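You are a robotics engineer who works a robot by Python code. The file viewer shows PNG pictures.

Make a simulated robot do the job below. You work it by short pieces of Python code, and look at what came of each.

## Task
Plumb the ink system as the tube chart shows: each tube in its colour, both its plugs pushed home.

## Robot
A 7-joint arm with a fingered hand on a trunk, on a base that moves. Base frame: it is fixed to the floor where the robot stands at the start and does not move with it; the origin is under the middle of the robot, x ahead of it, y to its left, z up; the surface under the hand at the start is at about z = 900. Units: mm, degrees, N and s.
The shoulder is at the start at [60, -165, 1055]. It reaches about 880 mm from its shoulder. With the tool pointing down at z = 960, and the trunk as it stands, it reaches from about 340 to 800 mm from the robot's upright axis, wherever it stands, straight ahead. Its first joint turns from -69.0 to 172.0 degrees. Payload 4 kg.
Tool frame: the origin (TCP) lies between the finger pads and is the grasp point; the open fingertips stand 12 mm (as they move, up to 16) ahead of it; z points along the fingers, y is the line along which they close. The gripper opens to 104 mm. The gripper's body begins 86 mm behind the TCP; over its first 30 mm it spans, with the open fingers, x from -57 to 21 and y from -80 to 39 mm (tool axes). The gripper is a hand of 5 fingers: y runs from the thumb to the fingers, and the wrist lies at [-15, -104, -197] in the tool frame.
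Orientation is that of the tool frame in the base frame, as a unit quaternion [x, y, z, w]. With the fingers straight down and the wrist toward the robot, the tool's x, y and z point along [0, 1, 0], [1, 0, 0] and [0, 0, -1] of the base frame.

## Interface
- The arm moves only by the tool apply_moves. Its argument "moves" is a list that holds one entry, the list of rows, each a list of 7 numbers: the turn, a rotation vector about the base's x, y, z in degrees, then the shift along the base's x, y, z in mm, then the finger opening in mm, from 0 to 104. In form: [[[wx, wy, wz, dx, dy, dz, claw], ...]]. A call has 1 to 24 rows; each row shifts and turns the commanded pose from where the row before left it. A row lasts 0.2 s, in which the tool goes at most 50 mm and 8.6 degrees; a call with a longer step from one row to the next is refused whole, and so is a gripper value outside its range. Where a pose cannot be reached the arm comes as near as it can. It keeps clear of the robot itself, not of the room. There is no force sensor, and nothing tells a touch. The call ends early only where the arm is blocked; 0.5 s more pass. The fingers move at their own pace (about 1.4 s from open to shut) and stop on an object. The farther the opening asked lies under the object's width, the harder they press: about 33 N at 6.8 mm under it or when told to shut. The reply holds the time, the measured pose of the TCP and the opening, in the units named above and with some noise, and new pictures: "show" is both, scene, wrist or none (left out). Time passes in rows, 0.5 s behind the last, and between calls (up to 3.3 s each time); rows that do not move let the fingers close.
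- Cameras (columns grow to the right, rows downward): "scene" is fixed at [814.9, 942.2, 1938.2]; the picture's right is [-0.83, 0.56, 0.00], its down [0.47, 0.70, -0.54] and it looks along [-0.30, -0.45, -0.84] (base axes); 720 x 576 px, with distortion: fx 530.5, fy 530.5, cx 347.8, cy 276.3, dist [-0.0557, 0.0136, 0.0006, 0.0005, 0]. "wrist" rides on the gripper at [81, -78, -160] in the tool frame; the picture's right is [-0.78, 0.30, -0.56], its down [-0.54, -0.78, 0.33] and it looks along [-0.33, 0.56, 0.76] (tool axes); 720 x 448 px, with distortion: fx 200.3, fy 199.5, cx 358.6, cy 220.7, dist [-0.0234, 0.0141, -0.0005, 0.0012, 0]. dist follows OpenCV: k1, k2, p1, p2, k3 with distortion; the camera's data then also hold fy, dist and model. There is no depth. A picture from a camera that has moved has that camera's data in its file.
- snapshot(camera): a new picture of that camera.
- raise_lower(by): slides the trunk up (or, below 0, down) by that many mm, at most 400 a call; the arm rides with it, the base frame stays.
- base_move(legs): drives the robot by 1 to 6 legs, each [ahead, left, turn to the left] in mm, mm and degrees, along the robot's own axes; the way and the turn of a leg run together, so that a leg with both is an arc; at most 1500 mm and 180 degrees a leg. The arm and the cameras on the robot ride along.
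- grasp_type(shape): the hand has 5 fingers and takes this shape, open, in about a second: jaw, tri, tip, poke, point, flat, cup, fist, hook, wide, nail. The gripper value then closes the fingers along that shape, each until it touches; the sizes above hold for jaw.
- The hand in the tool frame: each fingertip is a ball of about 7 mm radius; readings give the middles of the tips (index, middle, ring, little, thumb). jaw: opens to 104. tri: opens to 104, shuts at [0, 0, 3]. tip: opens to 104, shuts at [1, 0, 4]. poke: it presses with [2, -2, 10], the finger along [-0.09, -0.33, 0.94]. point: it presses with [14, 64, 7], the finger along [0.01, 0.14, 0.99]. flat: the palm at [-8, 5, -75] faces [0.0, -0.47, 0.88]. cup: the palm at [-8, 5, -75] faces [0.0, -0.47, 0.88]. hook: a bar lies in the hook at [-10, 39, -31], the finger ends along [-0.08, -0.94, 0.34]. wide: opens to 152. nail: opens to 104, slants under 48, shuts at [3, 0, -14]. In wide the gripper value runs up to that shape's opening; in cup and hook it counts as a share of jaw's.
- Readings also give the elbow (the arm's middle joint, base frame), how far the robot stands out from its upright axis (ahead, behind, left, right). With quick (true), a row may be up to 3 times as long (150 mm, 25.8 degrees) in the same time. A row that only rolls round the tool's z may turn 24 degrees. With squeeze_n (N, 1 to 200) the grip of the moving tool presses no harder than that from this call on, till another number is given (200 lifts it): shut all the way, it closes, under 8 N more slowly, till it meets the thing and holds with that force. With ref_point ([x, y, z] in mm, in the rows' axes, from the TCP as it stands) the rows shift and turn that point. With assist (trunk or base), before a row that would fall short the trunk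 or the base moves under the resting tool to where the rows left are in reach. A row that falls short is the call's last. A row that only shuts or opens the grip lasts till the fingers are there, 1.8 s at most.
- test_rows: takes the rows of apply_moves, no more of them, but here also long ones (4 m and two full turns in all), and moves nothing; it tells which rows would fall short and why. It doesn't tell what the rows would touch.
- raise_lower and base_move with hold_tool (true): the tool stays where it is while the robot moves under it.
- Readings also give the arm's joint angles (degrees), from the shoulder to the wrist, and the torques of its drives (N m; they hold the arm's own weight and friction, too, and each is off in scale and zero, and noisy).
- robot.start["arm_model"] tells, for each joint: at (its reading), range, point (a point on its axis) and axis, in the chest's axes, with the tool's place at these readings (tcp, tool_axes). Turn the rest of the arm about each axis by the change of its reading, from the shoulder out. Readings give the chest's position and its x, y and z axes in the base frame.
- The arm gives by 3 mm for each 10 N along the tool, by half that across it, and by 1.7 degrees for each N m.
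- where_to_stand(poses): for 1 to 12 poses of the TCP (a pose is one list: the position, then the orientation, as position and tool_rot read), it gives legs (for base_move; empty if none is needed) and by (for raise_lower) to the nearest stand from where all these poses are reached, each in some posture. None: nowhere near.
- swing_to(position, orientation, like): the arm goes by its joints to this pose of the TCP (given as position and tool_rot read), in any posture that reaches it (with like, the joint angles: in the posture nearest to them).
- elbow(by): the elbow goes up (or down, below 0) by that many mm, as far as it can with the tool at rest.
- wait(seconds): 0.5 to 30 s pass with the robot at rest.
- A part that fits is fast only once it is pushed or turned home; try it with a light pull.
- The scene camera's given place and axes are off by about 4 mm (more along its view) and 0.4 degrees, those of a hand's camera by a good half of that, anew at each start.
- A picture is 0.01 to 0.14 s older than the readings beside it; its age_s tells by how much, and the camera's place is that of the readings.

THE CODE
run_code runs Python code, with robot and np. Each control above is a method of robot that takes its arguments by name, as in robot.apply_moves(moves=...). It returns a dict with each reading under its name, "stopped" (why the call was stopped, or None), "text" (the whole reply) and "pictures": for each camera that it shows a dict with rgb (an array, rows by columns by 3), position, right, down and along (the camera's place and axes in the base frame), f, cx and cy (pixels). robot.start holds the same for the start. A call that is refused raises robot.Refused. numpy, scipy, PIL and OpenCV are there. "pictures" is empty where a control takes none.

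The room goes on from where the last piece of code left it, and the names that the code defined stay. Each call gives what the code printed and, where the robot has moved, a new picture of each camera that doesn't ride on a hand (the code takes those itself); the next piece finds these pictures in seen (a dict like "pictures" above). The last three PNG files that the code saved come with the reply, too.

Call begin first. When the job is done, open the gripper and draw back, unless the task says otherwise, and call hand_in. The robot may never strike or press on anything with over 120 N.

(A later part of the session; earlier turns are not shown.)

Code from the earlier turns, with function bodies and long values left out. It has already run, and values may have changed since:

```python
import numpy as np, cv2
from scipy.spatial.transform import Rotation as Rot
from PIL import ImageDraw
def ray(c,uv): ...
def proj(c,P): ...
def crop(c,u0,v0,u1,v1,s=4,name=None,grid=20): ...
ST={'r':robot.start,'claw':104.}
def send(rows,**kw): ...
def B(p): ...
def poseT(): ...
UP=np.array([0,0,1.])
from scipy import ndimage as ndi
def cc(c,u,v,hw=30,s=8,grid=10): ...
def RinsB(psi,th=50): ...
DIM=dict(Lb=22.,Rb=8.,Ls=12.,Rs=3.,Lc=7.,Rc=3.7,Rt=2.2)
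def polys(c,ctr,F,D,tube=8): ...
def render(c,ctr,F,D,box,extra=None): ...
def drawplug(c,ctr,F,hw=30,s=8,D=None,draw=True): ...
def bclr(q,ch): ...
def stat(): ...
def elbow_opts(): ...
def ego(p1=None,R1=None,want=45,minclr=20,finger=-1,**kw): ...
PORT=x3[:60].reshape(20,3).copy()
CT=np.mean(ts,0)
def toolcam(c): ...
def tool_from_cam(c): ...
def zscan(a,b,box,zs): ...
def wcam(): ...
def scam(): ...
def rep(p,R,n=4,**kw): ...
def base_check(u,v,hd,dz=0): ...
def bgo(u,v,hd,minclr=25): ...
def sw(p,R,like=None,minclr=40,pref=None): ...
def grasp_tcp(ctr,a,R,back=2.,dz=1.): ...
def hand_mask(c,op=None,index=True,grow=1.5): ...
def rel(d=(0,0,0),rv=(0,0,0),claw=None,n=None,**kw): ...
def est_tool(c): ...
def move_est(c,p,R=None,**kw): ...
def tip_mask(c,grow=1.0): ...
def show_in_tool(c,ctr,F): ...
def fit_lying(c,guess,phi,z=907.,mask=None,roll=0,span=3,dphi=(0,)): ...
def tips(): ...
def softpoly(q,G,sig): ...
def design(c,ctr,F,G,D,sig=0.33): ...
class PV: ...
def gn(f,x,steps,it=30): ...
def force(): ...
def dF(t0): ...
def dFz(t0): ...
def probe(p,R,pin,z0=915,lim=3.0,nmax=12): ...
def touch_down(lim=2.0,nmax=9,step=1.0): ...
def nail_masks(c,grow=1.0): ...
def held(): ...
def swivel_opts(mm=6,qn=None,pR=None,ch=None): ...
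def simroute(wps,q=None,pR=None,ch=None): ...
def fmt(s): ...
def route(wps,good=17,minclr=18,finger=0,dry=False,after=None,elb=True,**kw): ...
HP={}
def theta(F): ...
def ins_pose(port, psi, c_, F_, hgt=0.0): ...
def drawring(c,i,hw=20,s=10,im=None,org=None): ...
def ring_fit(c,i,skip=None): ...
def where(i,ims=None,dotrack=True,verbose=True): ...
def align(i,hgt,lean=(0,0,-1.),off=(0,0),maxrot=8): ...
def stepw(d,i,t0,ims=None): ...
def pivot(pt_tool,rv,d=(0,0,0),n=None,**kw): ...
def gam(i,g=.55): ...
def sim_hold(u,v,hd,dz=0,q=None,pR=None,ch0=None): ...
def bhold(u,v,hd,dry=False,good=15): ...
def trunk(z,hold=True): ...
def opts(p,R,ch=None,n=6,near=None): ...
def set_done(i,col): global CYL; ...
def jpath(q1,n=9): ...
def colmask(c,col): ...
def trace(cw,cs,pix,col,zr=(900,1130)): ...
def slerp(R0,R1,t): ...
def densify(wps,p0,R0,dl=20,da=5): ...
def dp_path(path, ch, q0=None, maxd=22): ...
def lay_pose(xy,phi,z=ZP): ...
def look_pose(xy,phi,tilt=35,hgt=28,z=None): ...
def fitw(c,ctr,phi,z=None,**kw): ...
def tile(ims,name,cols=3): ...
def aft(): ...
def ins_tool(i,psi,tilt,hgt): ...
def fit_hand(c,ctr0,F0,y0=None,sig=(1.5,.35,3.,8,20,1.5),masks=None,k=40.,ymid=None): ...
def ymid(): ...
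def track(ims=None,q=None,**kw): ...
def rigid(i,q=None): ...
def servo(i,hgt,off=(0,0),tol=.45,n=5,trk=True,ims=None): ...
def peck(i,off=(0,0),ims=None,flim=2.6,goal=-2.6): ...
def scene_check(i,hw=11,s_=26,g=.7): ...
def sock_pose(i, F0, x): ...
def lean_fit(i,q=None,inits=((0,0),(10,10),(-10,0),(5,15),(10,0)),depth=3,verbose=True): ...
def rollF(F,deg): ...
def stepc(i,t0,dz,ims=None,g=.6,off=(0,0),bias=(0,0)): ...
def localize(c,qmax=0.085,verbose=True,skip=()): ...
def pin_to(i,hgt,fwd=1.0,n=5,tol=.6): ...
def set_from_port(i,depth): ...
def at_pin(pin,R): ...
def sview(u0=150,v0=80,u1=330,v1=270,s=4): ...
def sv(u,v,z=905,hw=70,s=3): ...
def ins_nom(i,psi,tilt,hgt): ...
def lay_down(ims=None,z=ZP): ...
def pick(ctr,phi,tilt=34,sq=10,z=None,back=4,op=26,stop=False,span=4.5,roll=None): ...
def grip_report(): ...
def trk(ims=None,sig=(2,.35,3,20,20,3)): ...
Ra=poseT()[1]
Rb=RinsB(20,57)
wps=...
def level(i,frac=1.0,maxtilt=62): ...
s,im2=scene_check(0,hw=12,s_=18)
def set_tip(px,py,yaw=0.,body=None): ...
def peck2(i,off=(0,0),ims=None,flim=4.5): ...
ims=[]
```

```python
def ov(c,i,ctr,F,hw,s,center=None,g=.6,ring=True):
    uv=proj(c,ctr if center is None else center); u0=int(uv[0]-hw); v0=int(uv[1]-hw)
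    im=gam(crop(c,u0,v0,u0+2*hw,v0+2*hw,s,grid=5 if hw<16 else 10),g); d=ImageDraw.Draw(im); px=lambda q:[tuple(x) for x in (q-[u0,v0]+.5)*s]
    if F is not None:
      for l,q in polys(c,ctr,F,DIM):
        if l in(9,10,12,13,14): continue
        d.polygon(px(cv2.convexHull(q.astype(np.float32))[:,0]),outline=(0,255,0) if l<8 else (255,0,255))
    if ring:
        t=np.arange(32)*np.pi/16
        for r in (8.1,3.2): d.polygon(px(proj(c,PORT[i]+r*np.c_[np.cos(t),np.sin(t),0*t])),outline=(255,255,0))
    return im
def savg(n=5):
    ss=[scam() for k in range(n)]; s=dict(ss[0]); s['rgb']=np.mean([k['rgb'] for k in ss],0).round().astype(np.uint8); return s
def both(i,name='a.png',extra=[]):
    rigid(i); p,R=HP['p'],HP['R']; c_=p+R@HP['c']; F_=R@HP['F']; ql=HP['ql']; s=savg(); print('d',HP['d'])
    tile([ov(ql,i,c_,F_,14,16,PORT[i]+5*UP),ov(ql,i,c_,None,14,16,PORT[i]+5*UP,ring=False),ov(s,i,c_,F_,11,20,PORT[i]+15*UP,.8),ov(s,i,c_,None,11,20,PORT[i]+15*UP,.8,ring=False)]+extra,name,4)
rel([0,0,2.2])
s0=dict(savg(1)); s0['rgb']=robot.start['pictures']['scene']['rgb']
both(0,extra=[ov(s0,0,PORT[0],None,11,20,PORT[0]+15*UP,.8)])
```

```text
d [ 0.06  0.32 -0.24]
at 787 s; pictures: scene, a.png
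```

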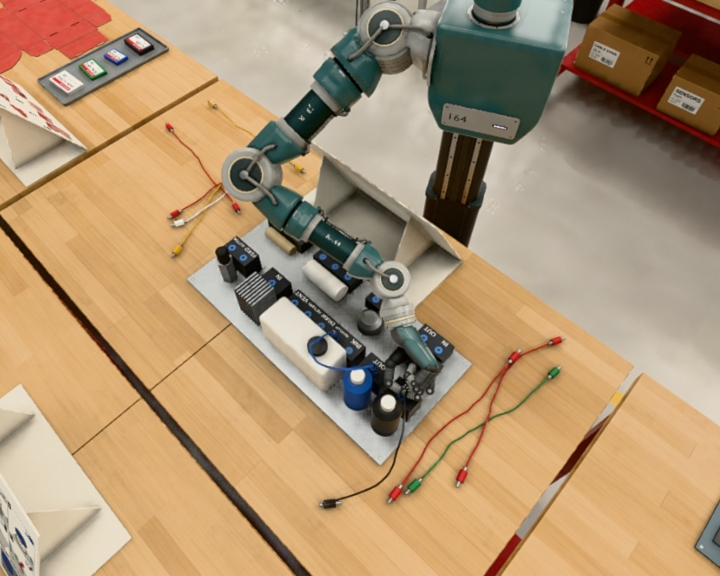

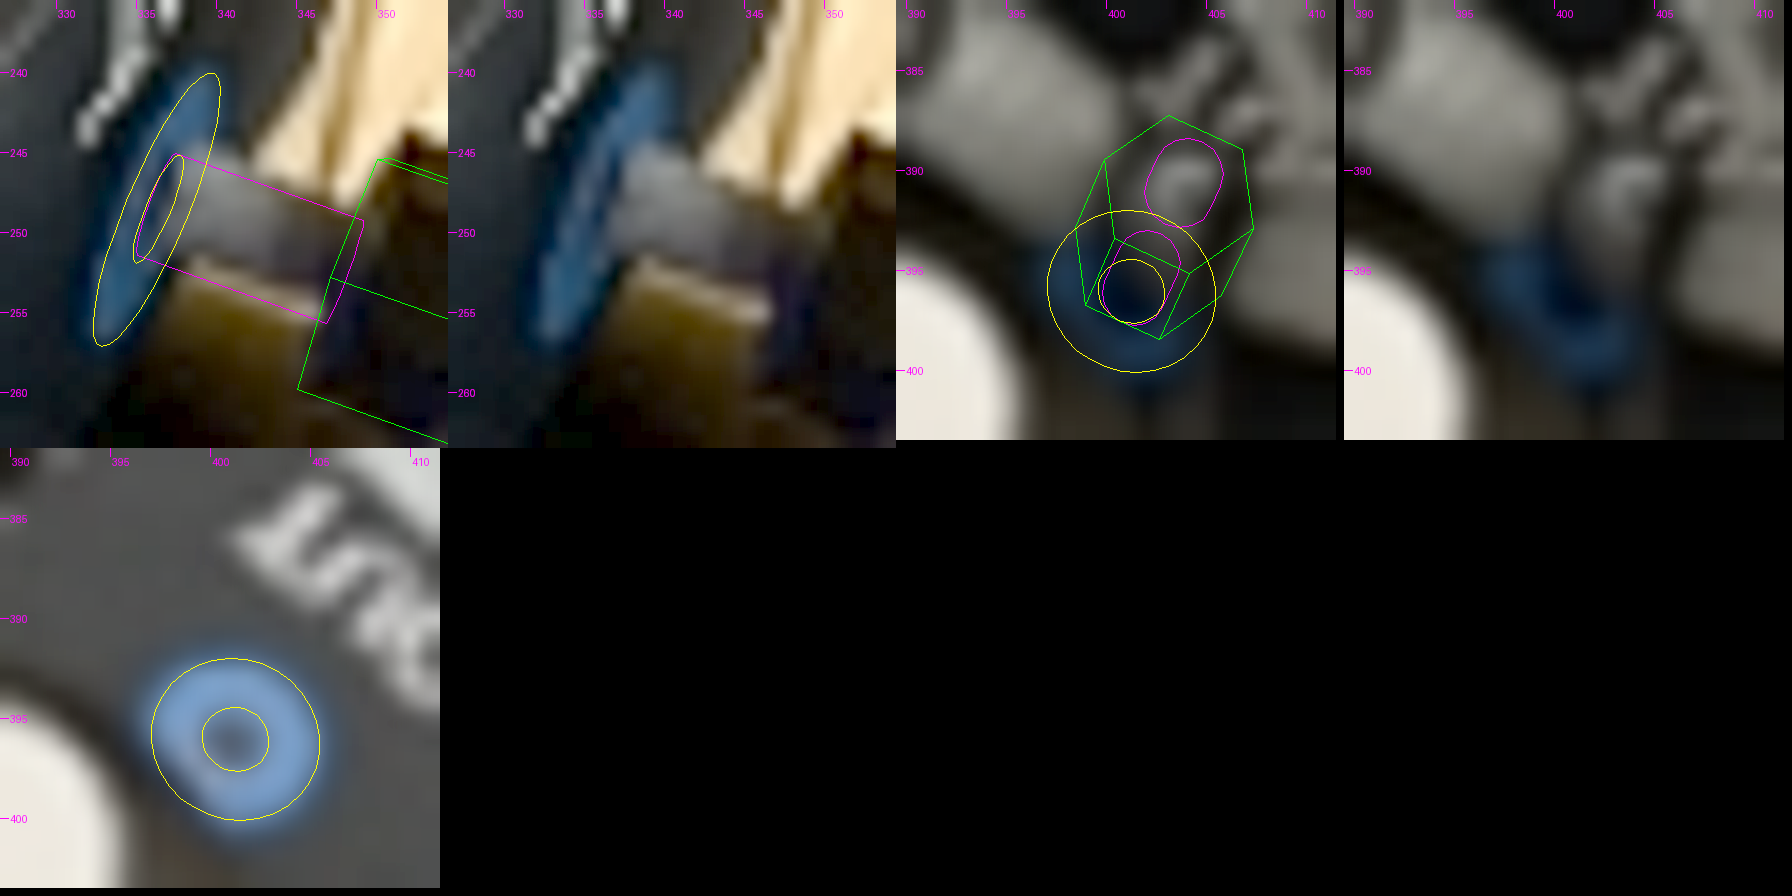

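```python
def los_of(i):
    l=PORT[i]-HP['ql']['position']; l[2]=0; return l/np.linalg.norm(l)
def peck2(i,off=(0,0),ims=None,flim=4.2):
    off=np.array(off,float); servo(i,2.4,off,trk=False,tol=.6,n=4); t0=force()[0]; HP['t0']=t0; d=HP['d']; L=[]
    for k in range(14):
        e=np.clip((off-d[:2])*(.5 if d[2]>1.2 else 0),-.6,.6); rel([e[0],e[1],-.8]); d=rigid(i); f=dFz(t0); L.append(np.r_[d,f])
        if f>flim or d[2]<-3.6: break
    l=los_of(i)[:2]; pe=np.array([-l[1],l[0]]); L=np.array(L); k=np.argmax(L[:,3]>1.3) if (L[:,3]>1.3).any() else len(L)-1
    print('  peck: contact los %.1f perp %.1f z %.1f | end z %.1f F %.1f'%(L[k,:2]@l,L[k,:2]@pe,L[k,2],L[-1,2],L[-1,3]))
    if ims is not None: ims.append(gam(cc(HP['ql'],352,254,22,10),.55))
    return d,f
def servo(i,hgt,off=(0,0),tol=.45,n=5,trk=False,ims=None,verbose=False):
    off=np.array(off,float)
    for k in range(n):
        d=rigid(i); e=np.r_[off,hgt]-d
        if verbose: print('   servo',d)
        if np.hypot(*e[:2])<tol and abs(e[2])<.9: return True
        if k<n-1: rel(e*[.9,.9,1] if np.linalg.norm(e)>2 else e*[.7,.7,.6])
    return False
def search_in(i,offs,ims=None,perp=0.,zin=-2.0):
    for o in offs:
        l=los_of(i)[:2]; d,f=peck2(i,o*l+perp*np.array([-l[1],l[0]]),ims)
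        if d[2]<zin: print('IN at',o); return True
        rel([0,0,5.0],n=2)
    return False
ims=[]; rel([0,0,3]); search_in(0,(-2,2,-3.8,3.8),ims); tile(ims,'a.png',4)
```

```text
peck: contact los -1.9 perp -0.5 z 0.7 | end z -1.0 F 5.6
  peck: contact los 2.7 perp 0.4 z 0.7 | end z -1.4 F 4.8
  peck: contact los -4.0 perp 1.4 z -0.4 | end z -1.4 F 6.4
  peck: contact los 4.7 perp -0.2 z -0.7 | end z -2.1 F 5.3
IN at 3.8
at 813 s; pictures: scene, a.png
```

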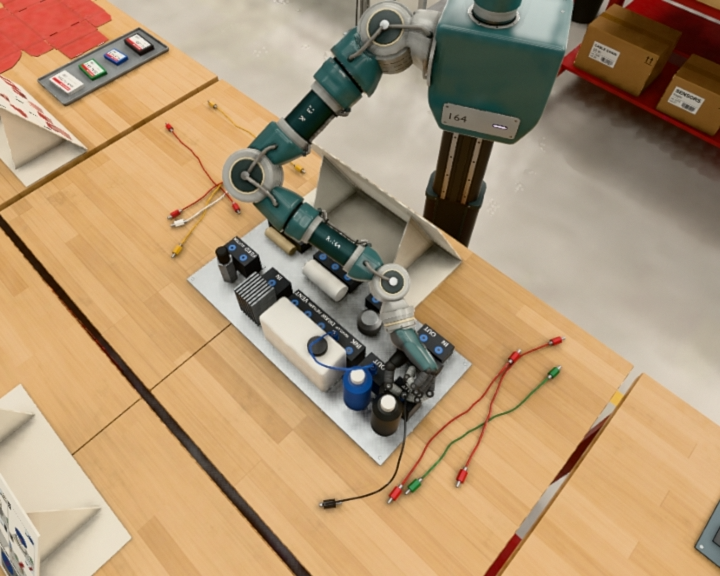

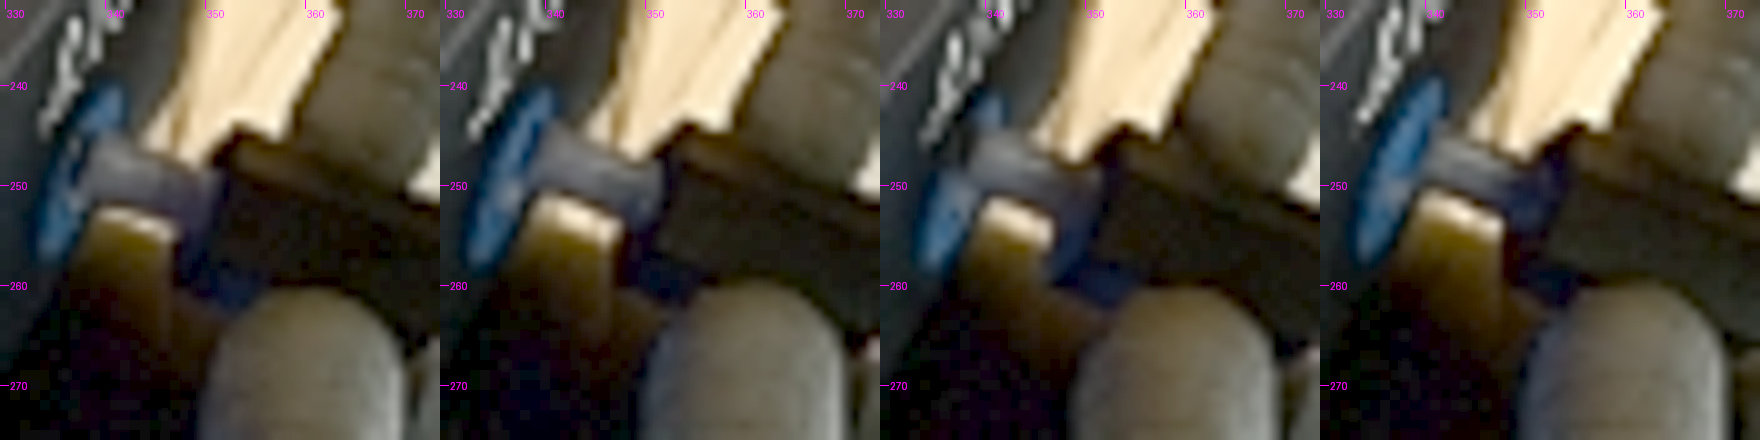

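```python
ims=[]; t0=HP['t0']
def stepc(i,t0,dz,ims=None,g=.6,off=(0,0),bias=(0,0),lim=.8):
    p,R=HP['p'],HP['R']; e=(p+R@(HP['c']-1*HP['F'][:,0])-PORT[i])[:2]-off
    m=np.clip(-g*e,-lim,lim)+np.array(bias)*-dz
    rel([m[0],m[1],dz]); q=wcam(); d=rigid(i,q); p,R=HP['p'],HP['R']; e=(p+R@(HP['c']-1*HP['F'][:,0])-PORT[i])[:2]; f=dFz(t0); ft=np.array(ST['r']['fingertips'])
    print('  dz',dz,'F %.1f z %.1f'%(f,d[2]),'off',e.round(1),'op',ST['r']['opening'],'ix',ft[0,0])
    if ims is not None: ims.append(gam(cc(q,357,254,26,8),.55))
    return f,d[2]
for k in range(8):
    f,d=stepc(0,t0,-.7,ims,g=.4)
    if f>11: break
tile(ims,'a.png',4)
```

```text
dz -0.7 F 6.4 z -1.4 off [3.  4.9] op 9.3 ix 3.9
  dz -0.7 F 8.4 z -2.5 off [1.8 4.8] op 8.9 ix 3.9
  dz -0.7 F 9.6 z -2.6 off [2.  4.8] op 8.9 ix 3.9
  dz -0.7 F 10.4 z -2.6 off [1.8 4.7] op 8.9 ix 3.9
  dz -0.7 F 11.2 z -2.5 off [0.7 3.4] op 9.0 ix 3.9
at 816 s; pictures: scene, a.png
```

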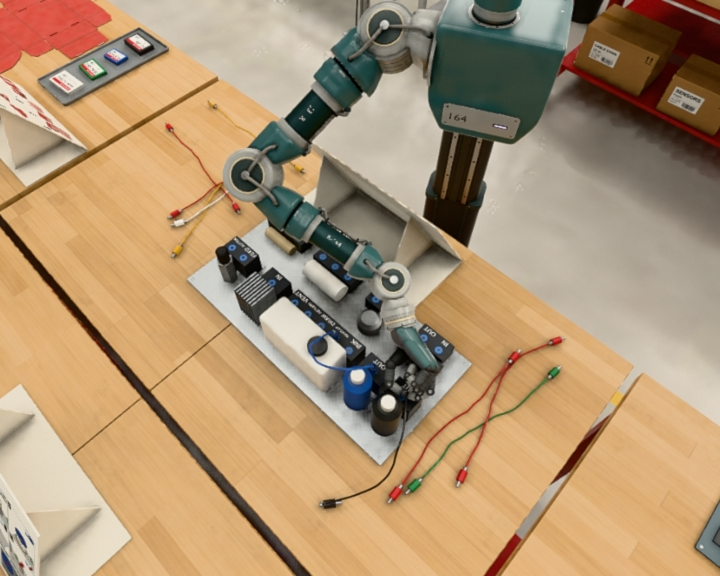

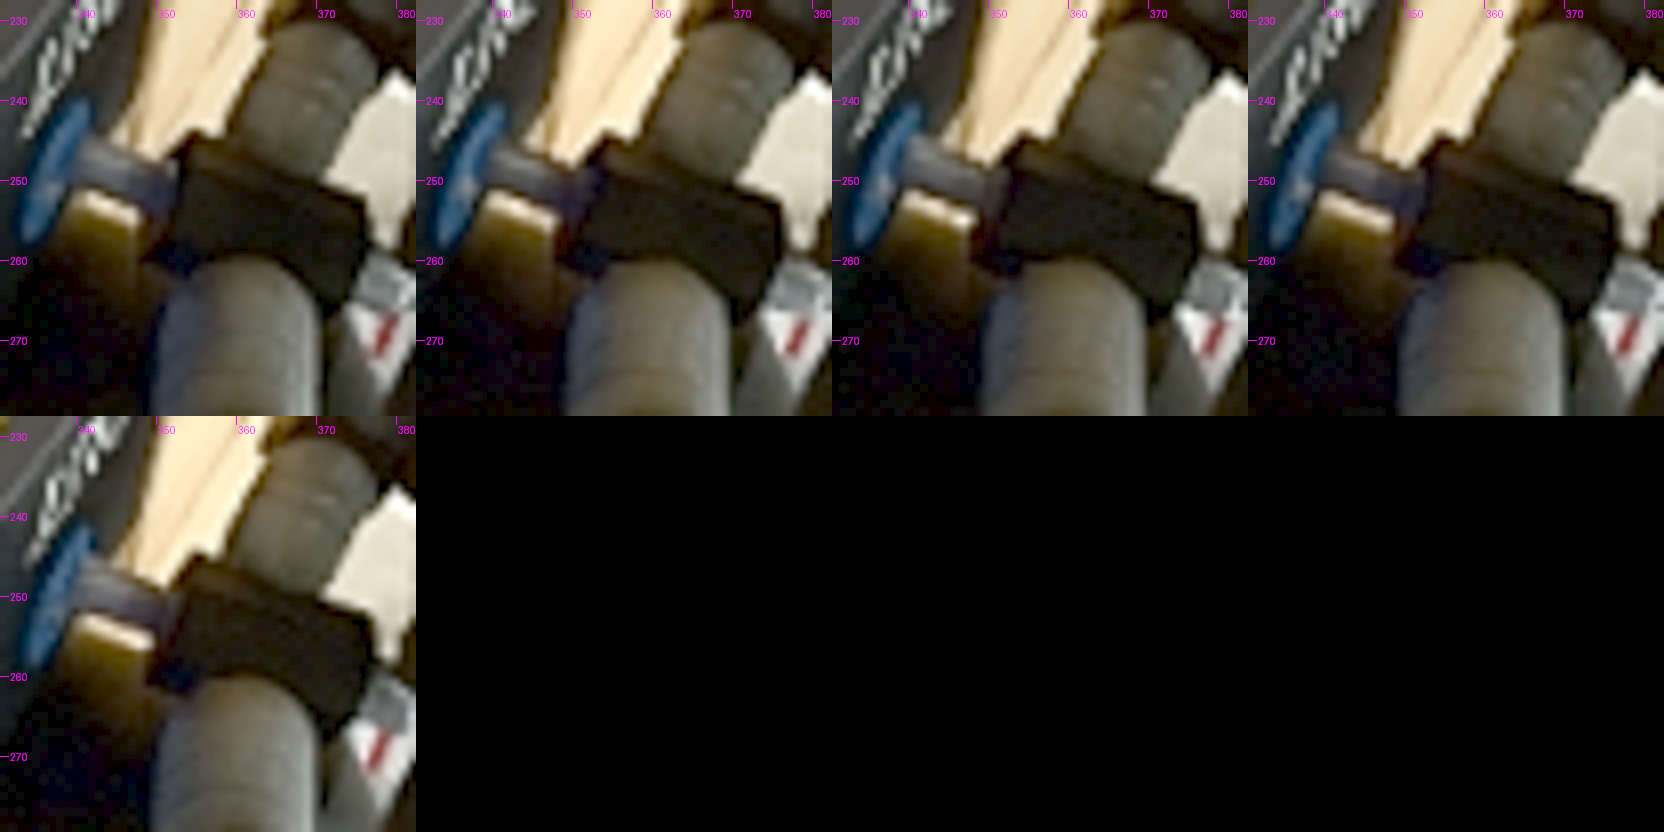

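```python
ims=[]
rel([1,2,8],n=4); rel([-6,-2,30],n=3); rel()
HP['y']=None
for k in range(2):
    trk(ims,sig=(3,.35,3,20,20,5)); ims.append(gam(drawplug(toolcam(wcam()),HP['c'],HP['F'],27,8,draw=False),.55))
    if k==0: rel([-10,25,15]); rel()
tile(ims,'a.png',4); print(tips())
```

```text
grip: along 1.4 shallow -0.5 theta 66.5 yaw 7.2 off flats 6
     tip [24.75  0.62 -5.39] res 13.3 open 9.3
  grip: along 1.5 shallow -0.9 theta 67.3 yaw 6.5 off flats 6
     tip [25.09  0.13 -6.01] res 12.7 open 9.5
(9.5, [4.4, 9.9, -13.9], [2.7, -14.2, -15.1])
at 820 s; pictures: scene, a.png
```

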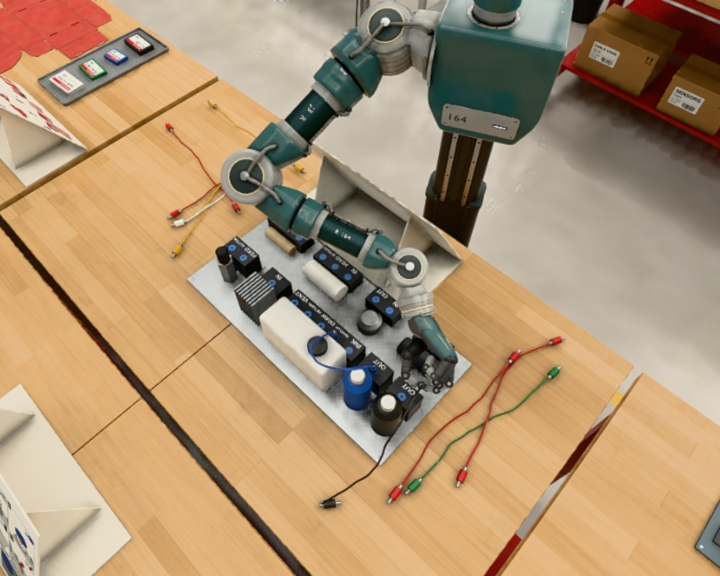

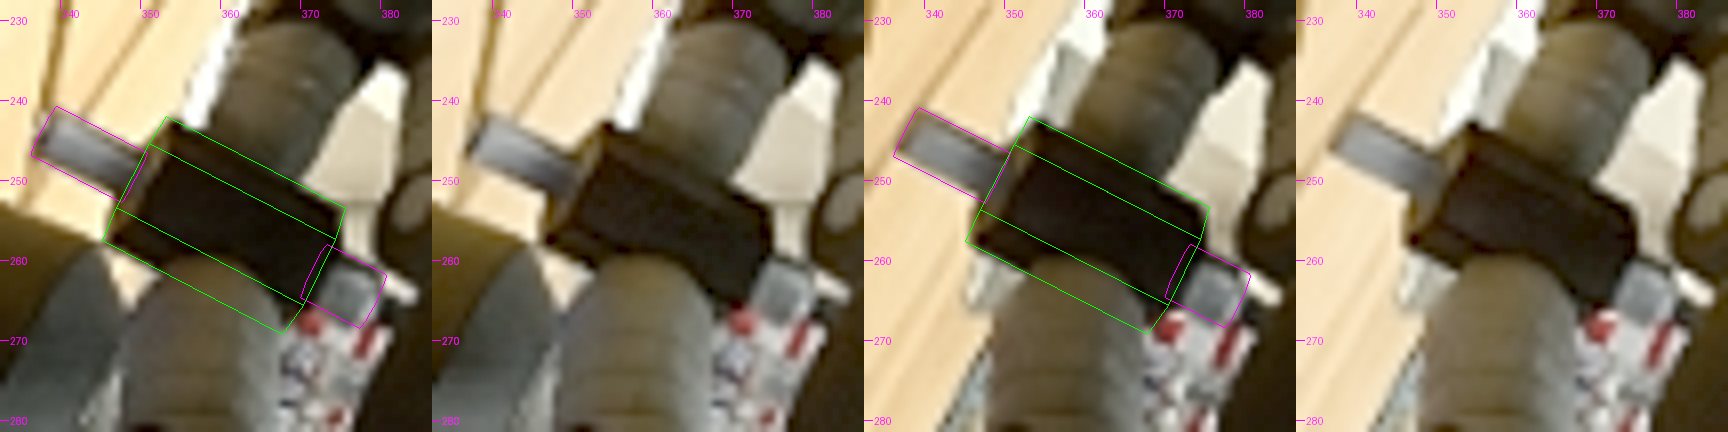

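```python
def mkF(th,yaw,roll):
    a=np.array([np.sin(np.radians(th))*np.cos(np.radians(yaw)),np.sin(np.radians(yaw)),np.cos(np.radians(th))*np.cos(np.radians(yaw))])
    yv=np.array([0,1.,0]); yv-=a*(a@yv); yv/=np.linalg.norm(yv); F=np.array([a,yv,np.cross(a,yv)]).T
    return Rot.from_rotvec(a*roll,degrees=True).as_matrix()@F
def hand_par():
    c_,F_=HP['c'],HP['F']; a=F_[:,0]; th=theta(F_); yaw=np.degrees(np.arcsin(a[1])); F0=mkF(th,yaw,0)
    return np.array([c_[0],c_[2],th,yaw,np.degrees(np.arctan2(F_[:,1]@F0[:,2],F_[:,1]@F0[:,1]))%60])
def fit2(q,x0=None,ths=None,verbose=True,extra_mask=None,syaw=5.):
    tc=toolcam(q); m,mi=nail_masks(q); ym=ymid(); x0=hand_par() if x0 is None else np.array(x0,float)
    if extra_mask is not None: m=m|extra_mask
    ps=lambda x:(np.array([x[0],ym,x[1]]),mkF(*x[2:5]))
    pv=PV(tc,*ps(x0),mask=m,band=4,bgm=mi); x0,_=gn(lambda x:np.r_[pv.res(*ps(x)),(x[3]-x0[3])*20],x0,[.4,.4,2,2,2])
    pv=PV(tc,*ps(x0),mask=m,band=2,bgm=mi); out=[]
    for yaw in (ths if ths is not None else (-5,-2.5,0,2.5,5,7.5,10)):
        best=None
        for r0 in ({round(x0[4]),30} if abs(x0[4]-30)>8 else {x0[4]}):
            x=x0.copy(); x[2]+=-(yaw-x0[3])*1.65; x[3]=yaw; x[4]=r0
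            z,r=gn(lambda z:pv.res(*ps(np.r_[z[:3],yaw,z[3]])),x[[0,1,2,4]],[.4,.4,2,3],it=12); x=np.r_[z[:3],yaw,z[3]]
            if best is None or (r**2).mean()<best[0]: best=((r**2).mean(),x)
        out.append(best)
    e=np.array([o[0] for o in out]); yw=np.array([o[1][3] for o in out]); k=np.argmin(e/e.min()*40+((yw-1.5)/syaw)**2)
    if verbose: print('  fit2',[(int(o[1][2]),float(o[1][3]),int(o[0])) for o in out])
    c_,F_=ps(out[k][1]); HP.update(c=c_,F=F_,tip=c_+22*F_[:,0]); grip_report(); print('     tip',HP['tip'])
    return out,ps
q=wcam(); out,ps=fit2(q)
tile([gam(drawplug(toolcam(q),*ps(o[1]),27,8),.55) for o in out[1:5]],'a.png',4)
```

```text
fit2 [(88, -5.0, 165), (84, -2.5, 147), (79, 0.0, 139), (76, 2.5, 148), (71, 5.0, 167), (65, 7.5, 176), (59, 10.0, 176)]
  grip: along 1.5 shallow -0.4 theta 80.0 yaw 0.0 off flats 5
     tip [ 26.44  -2.23 -10.51]
at 820 s; pictures: a.png
```

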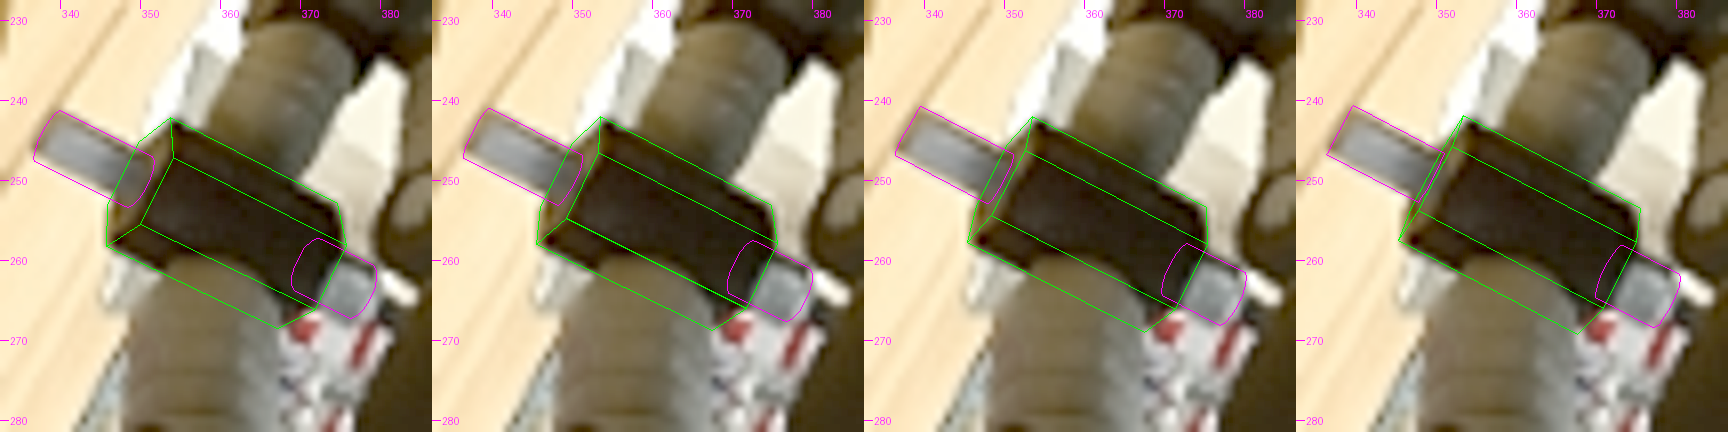

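```python
def hdir():
    h=HP['R'][:,2]*[1,1,0]; return h/np.linalg.norm(h)
def lean_now():
    a=HP['R']@HP['F'][:,0]; return np.degrees(np.arcsin(-a@hdir()))
def reset_theta(i,ims=None,before=11,extra=1.0):
    rigid(i); h=hdir(); servo(i,12,-before*h[:2],tol=1.2,n=3); servo(i,3,-before*h[:2],tol=1,n=3); t0=force()[0]
    for k in range(10):
        rel([0,0,-.9]); f=dFz(t0)
        if f>2.5: break
    print('  touch',rigid(i),round(f,1)); ln=lean_now(); D=24*np.sin(np.radians(ln))+extra; rise=24*(1-np.cos(np.radians(ln))); n=int(np.ceil(D/1.6))
    if ims is not None: ims.append(gam(cc(HP['ql'],357,254,27,8),.55))
    for k in range(n):
        rel(-h*D/n+[0,0,rise/n*2*(1-(k+.5)/n)+np.clip((f-3.5)*.3,-.5,.8)]); f=dFz(t0); print('   F',round(f,1),end='')
    print()
    if ims is not None: ims.append(gam(cc(wcam(),357,254,27,8),.55))
    c_=HP['c']; x=hand_par(); x[2]-=ln; HP['F']=mkF(*x[2:5]); HP['tip']=c_+22*HP['F'][:,0]
ims=[]; rigid(0); print(lean_now()); reset_theta(0,ims)
rel(claw=0,squeeze_n=13,n=1); rel([0,0,7],n=3); rel(); q=wcam(); out,ps=fit2(q); ims.append(gam(drawplug(toolcam(q),HP['c'],HP['F'],27,8),.55)); ims.append(gam(drawplug(toolcam(q),HP['c'],HP['F'],27,8,draw=False),.55)); tile(ims,'a.png',4); print(rigid(0),lean_now())
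```

```text
21.315105283083017
  touch [-10.72  -4.18   0.97] 2.9
   F 3.1   F 4.1   F 1.5   F 0.6   F 2.1   F 3.1   F 3.8
  fit2 [(82, -5.0, 146), (79, -2.5, 136), (73, 0.0, 146), (70, 2.5, 159), (59, 5.0, 188), (58, 7.5, 164), (52, 10.0, 160)]
  grip: along 1.0 shallow 0.9 theta 79.2 yaw -2.5 off flats 2
     tip [25.64 -3.06 -8.98]
[-18.04  -6.16   7.99] 20.2391451587063
at 830 s; pictures: scene, a.png
```

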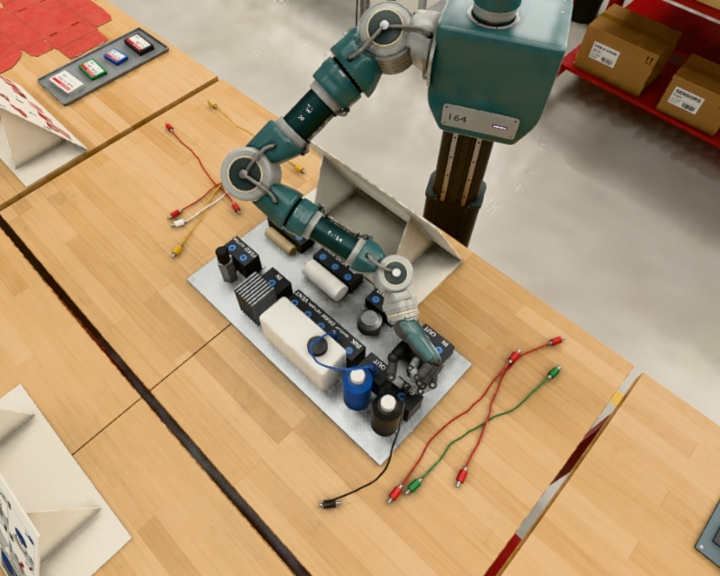

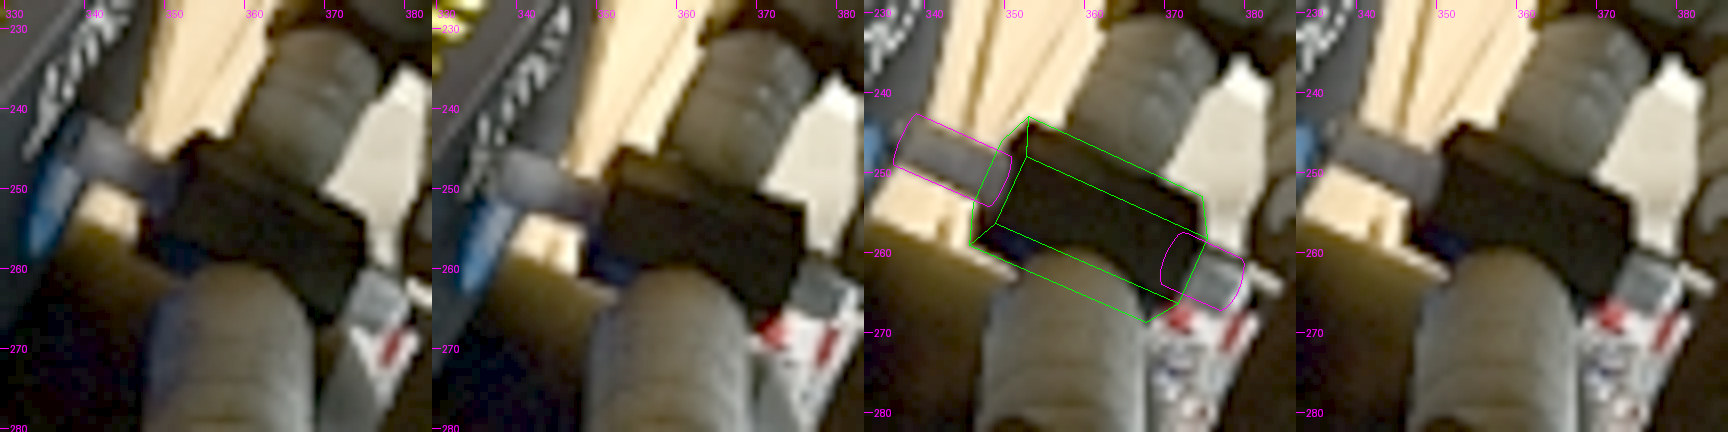

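```python
ims=[]; x=hand_par(); x[2]=76; x[3]=-1; HP['F']=mkF(*x[2:5]); HP['tip']=HP['c']+22*HP['F'][:,0]
rel(claw=0,squeeze_n=9,n=1)
reset_theta(0,ims,before=9,extra=3)
rel(claw=0,squeeze_n=19,n=2); print(tips()); ims.append(gam(cc(wcam(),357,254,27,8),.55))
rigid(0); rel([0,0,5]+4*hdir(),n=3); rel(n=3); q=wcam(); out,ps=fit2(q); ims.append(gam(drawplug(toolcam(q),HP['c'],HP['F'],27,8),.55)); ims.append(gam(drawplug(toolcam(q),HP['c'],HP['F'],27,8,draw=False),.55)); tile(ims[1:],'a.png',4); print(rigid(0),lean_now(),tips())
```

```text
touch [-8.69 -2.14 -0.05] 2.9
   F 2.4   F 2.6   F 2.8   F 0.7   F 1.5   F 3.6   F 3.1
(6.9, [4.1, 8.6, -13.8], [1.8, -13.8, -15.3])
  fit2 [(68, -5.0, 191), (61, -2.5, 197), (57, 0.0, 202), (50, 2.5, 187), (46, 5.0, 190), (43, 7.5, 206), (44, 10.0, 197)]
  grip: along 0.2 shallow 2.0 theta 51.0 yaw 2.5 off flats 6
     tip [19.18 -1.31  1.31]
[-4.65  0.41  4.95] -7.465275806299162 (6.9, [4.1, 8.6, -13.8], [2.2, -14.5, -13.8])
at 841 s; pictures: scene, a.png
```

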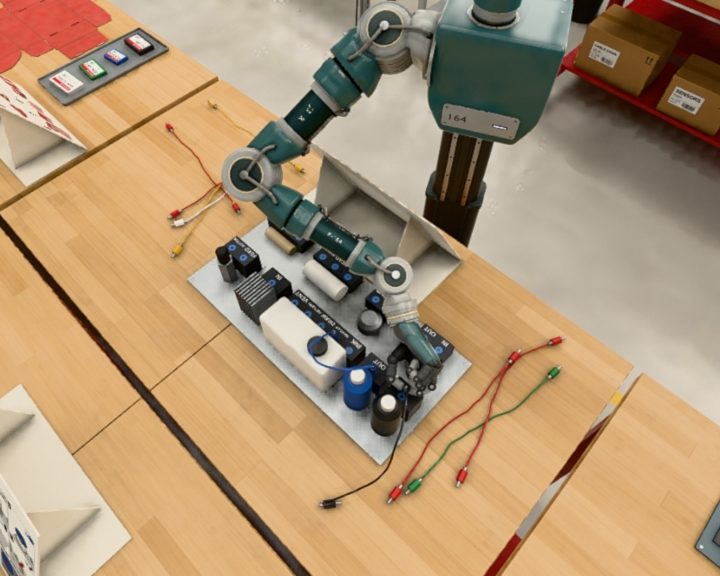

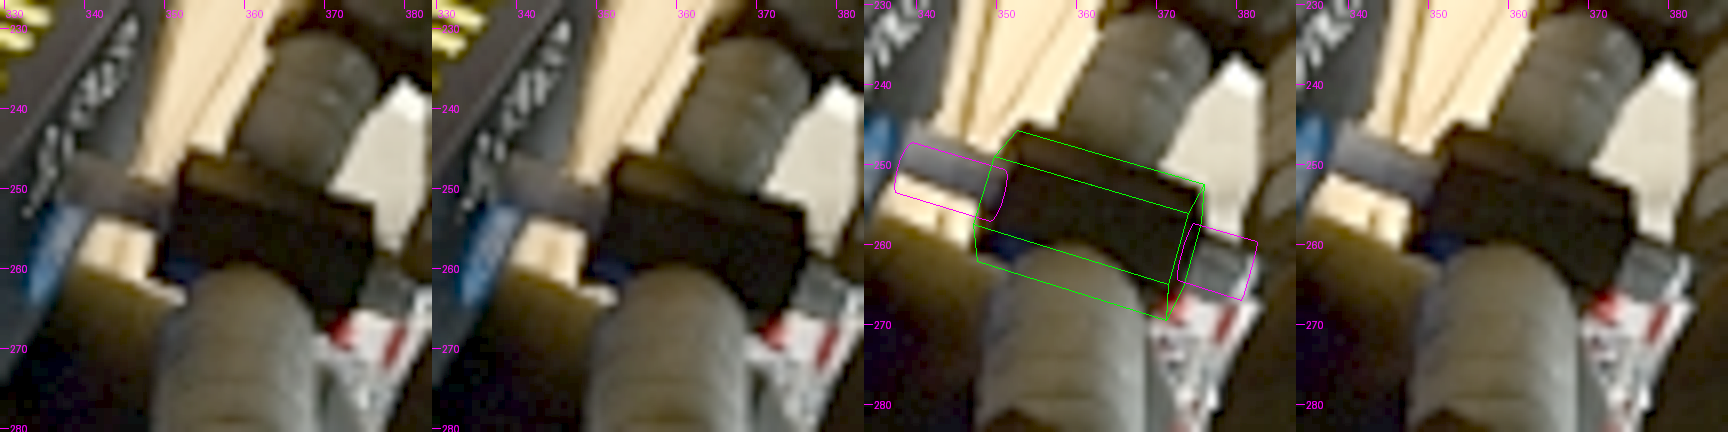

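```python
class PV2:
    def __init__(s,c,ctr,F,mask=None,band=2):
        D=DIM; s.c=c; q=np.vstack([q for l,q in polys(c,ctr,F,D)]); H,Wd=c['rgb'].shape[:2]
        lo=np.floor(q.min(0)).astype(int)-band-7;hi=np.ceil(q.max(0)).astype(int)+band+8
        s.box=(max(lo[0],0),max(lo[1],0),min(hi[0],Wd),min(hi[1],H)); u0,v0,u1,v1=s.box
        im=render(c,ctr,F,D,s.box); rs=lambda a:cv2.resize(a.astype(np.float32),(u1-u0,v1-v0),interpolation=cv2.INTER_AREA)
        m=rs((im>0)&(im<14))>.3; w=ndi.binary_dilation(m,iterations=band); hole=ndi.binary_dilation(rs(im>0)>.3,iterations=band)
        I=(255*(c['rgb'][v0:v1,u0:u1]/255.)**.75).astype(np.uint8)
        BG=cv2.inpaint(I,hole.astype(np.uint8),2,cv2.INPAINT_NS); s.BGim=BG
        if mask is not None: w&=~mask[v0:v1,u0:u1]
        yy,xx=np.nonzero(w); s.G=np.c_[xx+u0,yy+v0].astype(float); s.I=I[yy,xx].astype(float); s.B=BG[yy,xx].astype(float)
        e=proj(c,ctr+F[:,0]*10)-proj(c,ctr); s.t=(s.G-proj(c,ctr))@e/(e@e)
    def res(s,ctr,F):
        C,rem=design(s.c,ctr,F,s.G,DIM); A=np.c_[C,C[:,:6]*s.t[:,None]*.5,(C[:,7:11].sum(1)*(s.t-1.6))[:,None]]
        Y=s.I-rem[:,None]*s.B; mu=s.I.mean(0); Y=Y-(1-rem)[:,None]*mu
        co=np.linalg.solve(A.T@A+0.05*np.eye(A.shape[1]),A.T@Y); r=A@co-Y
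        return (r/np.sqrt(1+np.linalg.norm(r,axis=1,keepdims=True)/20)).ravel()
def fit2(q,x0=None,ths=(-5,-2.5,0,2.5,5,7.5),verbose=True,syaw=4.,dth=(-12,-6,0,6,12)):
    tc=toolcam(q); m,mi=nail_masks(q); ym=ymid(); x0=hand_par() if x0 is None else np.array(x0,float)
    ps=lambda x:(np.array([x[0],ym,x[1]]),mkF(*x[2:5]))
    pv=PV2(tc,*ps(x0),mask=m,band=4); cand=[x0+[a,b,d,0,0] for d in dth for a in(-1,0,1) for b in (-2,0,2)]
    cand.sort(key=lambda x:(pv.res(*ps(x))**2).sum()); o=[gn(lambda x:np.r_[pv.res(*ps(x)),(x[3]-x0[3])*20],x,[.4,.4,2,2,2],it=10) for x in cand[:2]]; x0=min(o,key=lambda t:(t[1]**2).sum())[0]
    pv=PV2(tc,*ps(x0),mask=m,band=3); x0,_=gn(lambda x:np.r_[pv.res(*ps(x)),(x[3]-x0[3])*20],x0,[.4,.4,2,2,2],it=10)
    pv=PV2(tc,*ps(x0),mask=m,band=2); out=[]
    for yaw in ths:
        best=None
        for r0 in ({round(x0[4]),30} if abs(x0[4]-30)>8 else {x0[4]}):
            x=x0.copy(); x[2]+=-(yaw-x0[3])*1.65; x[3]=yaw; x[4]=r0
            z,r=gn(lambda z:pv.res(*ps(np.r_[z[:3],yaw,z[3]])),x[[0,1,2,4]],[.4,.4,2,3],it=10); x=np.r_[z[:3],yaw,z[3]]
            if best is None or (r**2).mean()<best[0]: best=((r**2).mean(),x)
        out.append(best)
    e=np.array([o[0] for o in out]); yw=np.array([o[1][3] for o in out]); sc=e/e.min()*40+((yw-1)/syaw)**2; k=np.argmin(sc)
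    w=np.exp(-(sc-sc.min())/1.5)*(np.abs(np.arange(len(sc))-k)<=1); x=out[k][1].copy(); x[:4]=(w/w.sum())@np.array([o[1][:4] for o in out])
    if verbose: print('  fit2',[(int(o[1][2]),float(o[1][3]),int(o[0])) for o in out])
    c_,F_=ps(x); HP.update(c=c_,F=F_,tip=c_+22*F_[:,0]); grip_report(); print('     tip',HP['tip'])
    return out,ps
def trk(ims=None,**kw):
    q=wcam(); fit2(q,**kw)
    if ims is not None: ims+=[gam(drawplug(toolcam(q),HP['c'],HP['F'],27,8),.55),gam(drawplug(toolcam(q),HP['c'],HP['F'],27,8,draw=False),.55)]
    return q
import time; t_=time.time(); ims=[]; trk(ims,x0=[3.5,-14,68,0,30]); print(time.time()-t_); tile(ims,'a.png',4); print(rigid(0),lean_now())
```

```text
fit2 [(78, -5.0, 93), (73, -2.5, 90), (68, 0.0, 98), (62, 2.5, 108), (56, 5.0, 105), (51, 7.5, 105)]
  grip: along -0.1 shallow 1.0 theta 73.4 yaw -2.5 off flats 0
     tip [23.86 -3.21 -7.03]
2.9554622173309326
[-12.99  -4.62   5.5 ] 14.582930034257313
at 841 s; pictures: a.png
```

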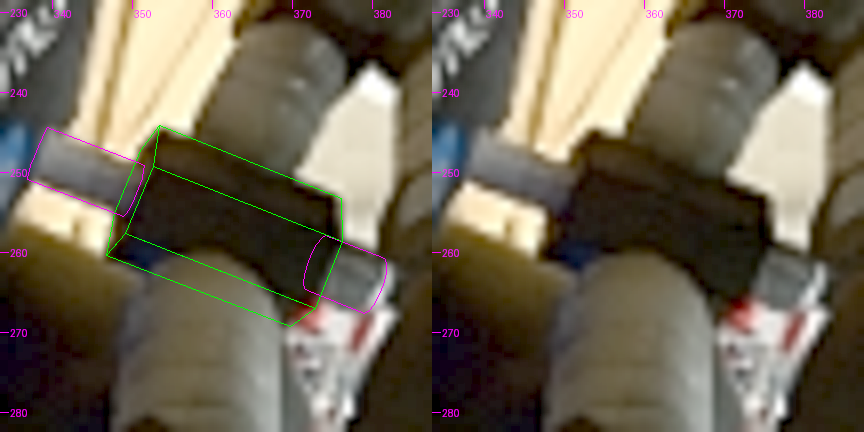

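```python
ims=[]; level(0,.5,maxtilt=62.5); servo(0,7,tol=.8,n=4); trk(ims); print(rigid(0),lean_now())
d,f=peck2(0,(0,0),ims,flim=3.2); tile(ims,'a.png',4)
```

```text
level [ 4.8 -2.7  0. ] axis [-0.15 -0.13 -0.98] tilt 62.5
  fit2 [(75, -5.0, 64), (72, -2.5, 64), (68, 0.0, 73), (64, 2.5, 84), (62, 5.0, 96), (52, 7.5, 90)]
  grip: along 0.1 shallow 0.9 theta 73.2 yaw -3.1 off flats 5
     tip [24.08 -3.46 -6.93]
[0.25 0.95 6.64] 10.613982702080152
  peck: contact los -0.9 perp 0.1 z 0.3 | end z -1.6 F 4.0
at 849 s; pictures: scene, a.png
```

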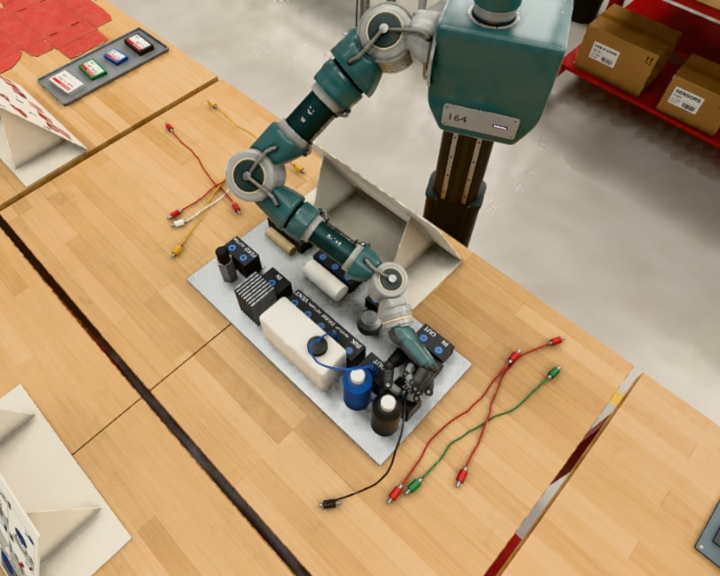

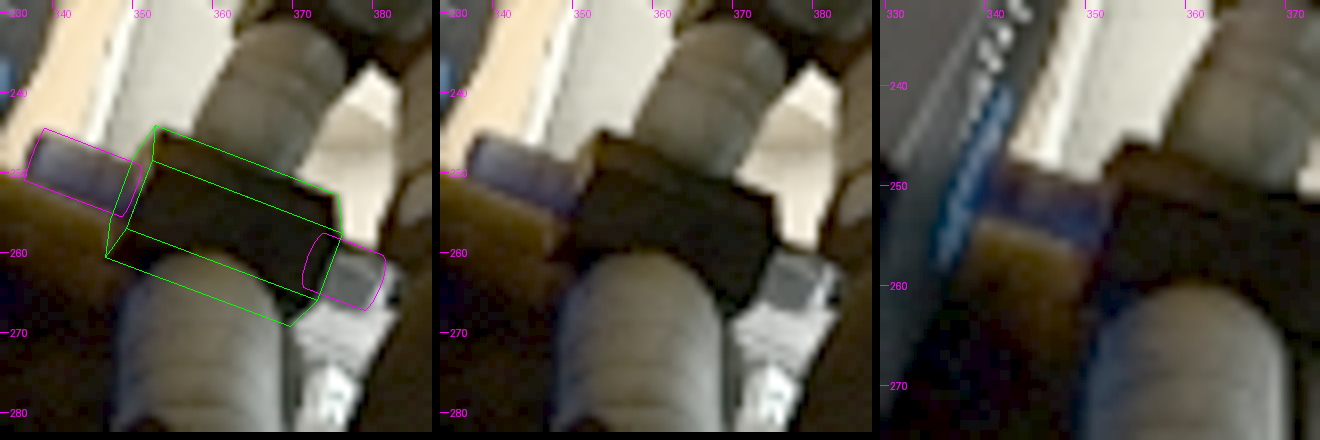

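```python
def rows(ds):
    return send([[0,0,0]+list(B(np.array(d,float)))+[ST['claw']] for d in ds])
def rub(i,t0,hs=(0,-1.2,-2.4,0,1.2,2.4),amp=2.6,ft=3.0,ims=None,z0=None,drop=1.7):
    h=hdir(); y=np.cross(UP,h); f=dFz(t0); d=HP['d']; z0=d[2]+(f-ft)*.3 if z0 is None else z0
    for hh in hs:
        e=(hh*h-d)*[1,1,0]; e=np.clip(e@h,-2.5,2.5)*h*.9+np.clip(e@y,-1.5,1.5)*y*.7; dz=np.clip((f-ft)*.6,-1.5,1.2)
        rows([e+dz*UP,y*amp,0*y,-y*amp,-y*amp,0*y,y*amp,y*amp*.6,-y*amp*.6]); d=rigid(i); f=dFz(t0)
        if f<ft-1: 
            rel([0,0,-min(2,(ft-f)*.8)]); d=rigid(i); f=dFz(t0)
        print('  rub h %.1f (at %.1f, y %.1f) z %.1f F %.1f'%(hh,d@h,d@y,d[2],f))
        if ims is not None: ims.append(gam(cc(HP['ql'],354,254,22,10),.55))
        if d[2]<z0-drop: return True
    return False
ims=[]; print(rub(0,HP['t0'],ims=ims)); tile(ims,'a.png',4)
```

```text
rub h 0.0 (at -0.8, y -0.6) z -3.1 F 3.2
True
at 853 s; pictures: scene, a.png
```

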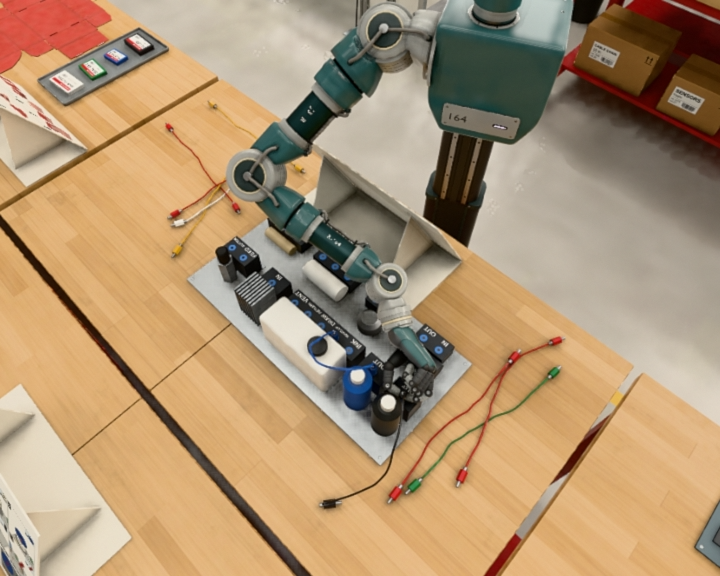

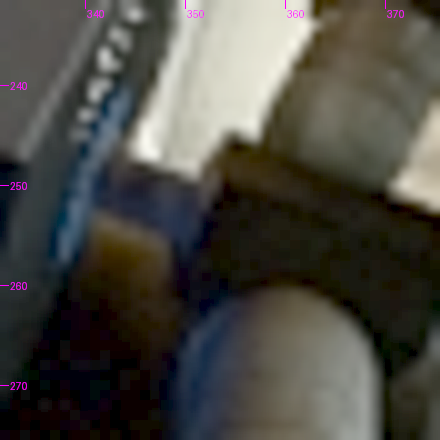

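```python
ims=[]; t0=HP['t0']; rel(claw=0,squeeze_n=13,n=1); rigid(0); f=dFz(t0)
for k in range(6):
    f,d=stepc(0,t0,float(np.clip((f-4.5)*.5,-1,.5)),ims,g=.6,lim=1.2)
    if np.linalg.norm((HP['p']+HP['R']@HP['c']-PORT[0])[:2])<1: break
for k in range(7):
    f,d=stepc(0,t0,-1.2,ims,g=.5,bias=(-.05,-.15))
    if f>12: break
tile(ims[-8:],'a.png',4)
```

```text
dz 0.5 F 3.3 z -2.4 off [3.3 0. ] op 6.4 ix 3.2
  dz -0.6168911384079603 F 3.4 z -2.9 off [2.8 1.1] op 6.8 ix 4.1
  dz -0.5354418211478724 F 2.3 z -4.4 off [0.9 1.2] op 6.5 ix 4.1
  dz -1.0 F 4.1 z -4.3 off [1.2 0.7] op 6.5 ix 2.9
  dz -0.2032464755203205 F 4.3 z -4.6 off [-0.  -0.1] op 6.4 ix 2.9
  dz -1.2 F 5.6 z -4.7 off [0.9 1.1] op 6.7 ix 2.9
  dz -1.2 F 6.6 z -5.1 off [0.8 0.6] op 7.1 ix 3.9
  dz -1.2 F 8.5 z -6.7 off [-0.1 -1.3] op 7.1 ix 2.4
  dz -1.2 F 9.3 z -7.5 off [-0.7  0.8] op 7.1 ix 2.9
  dz -1.2 F 10.2 z -7.6 off [-0.7  1. ] op 7.1 ix 2.9
  dz -1.2 F 11.8 z -8.2 off [-0.5 -0.3] op 7.2 ix 2.9
  dz -1.2 F 12.3 z -9.0 off [-0.3 -0.1] op 7.5 ix 2.9
at 861 s; pictures: scene, a.png
```

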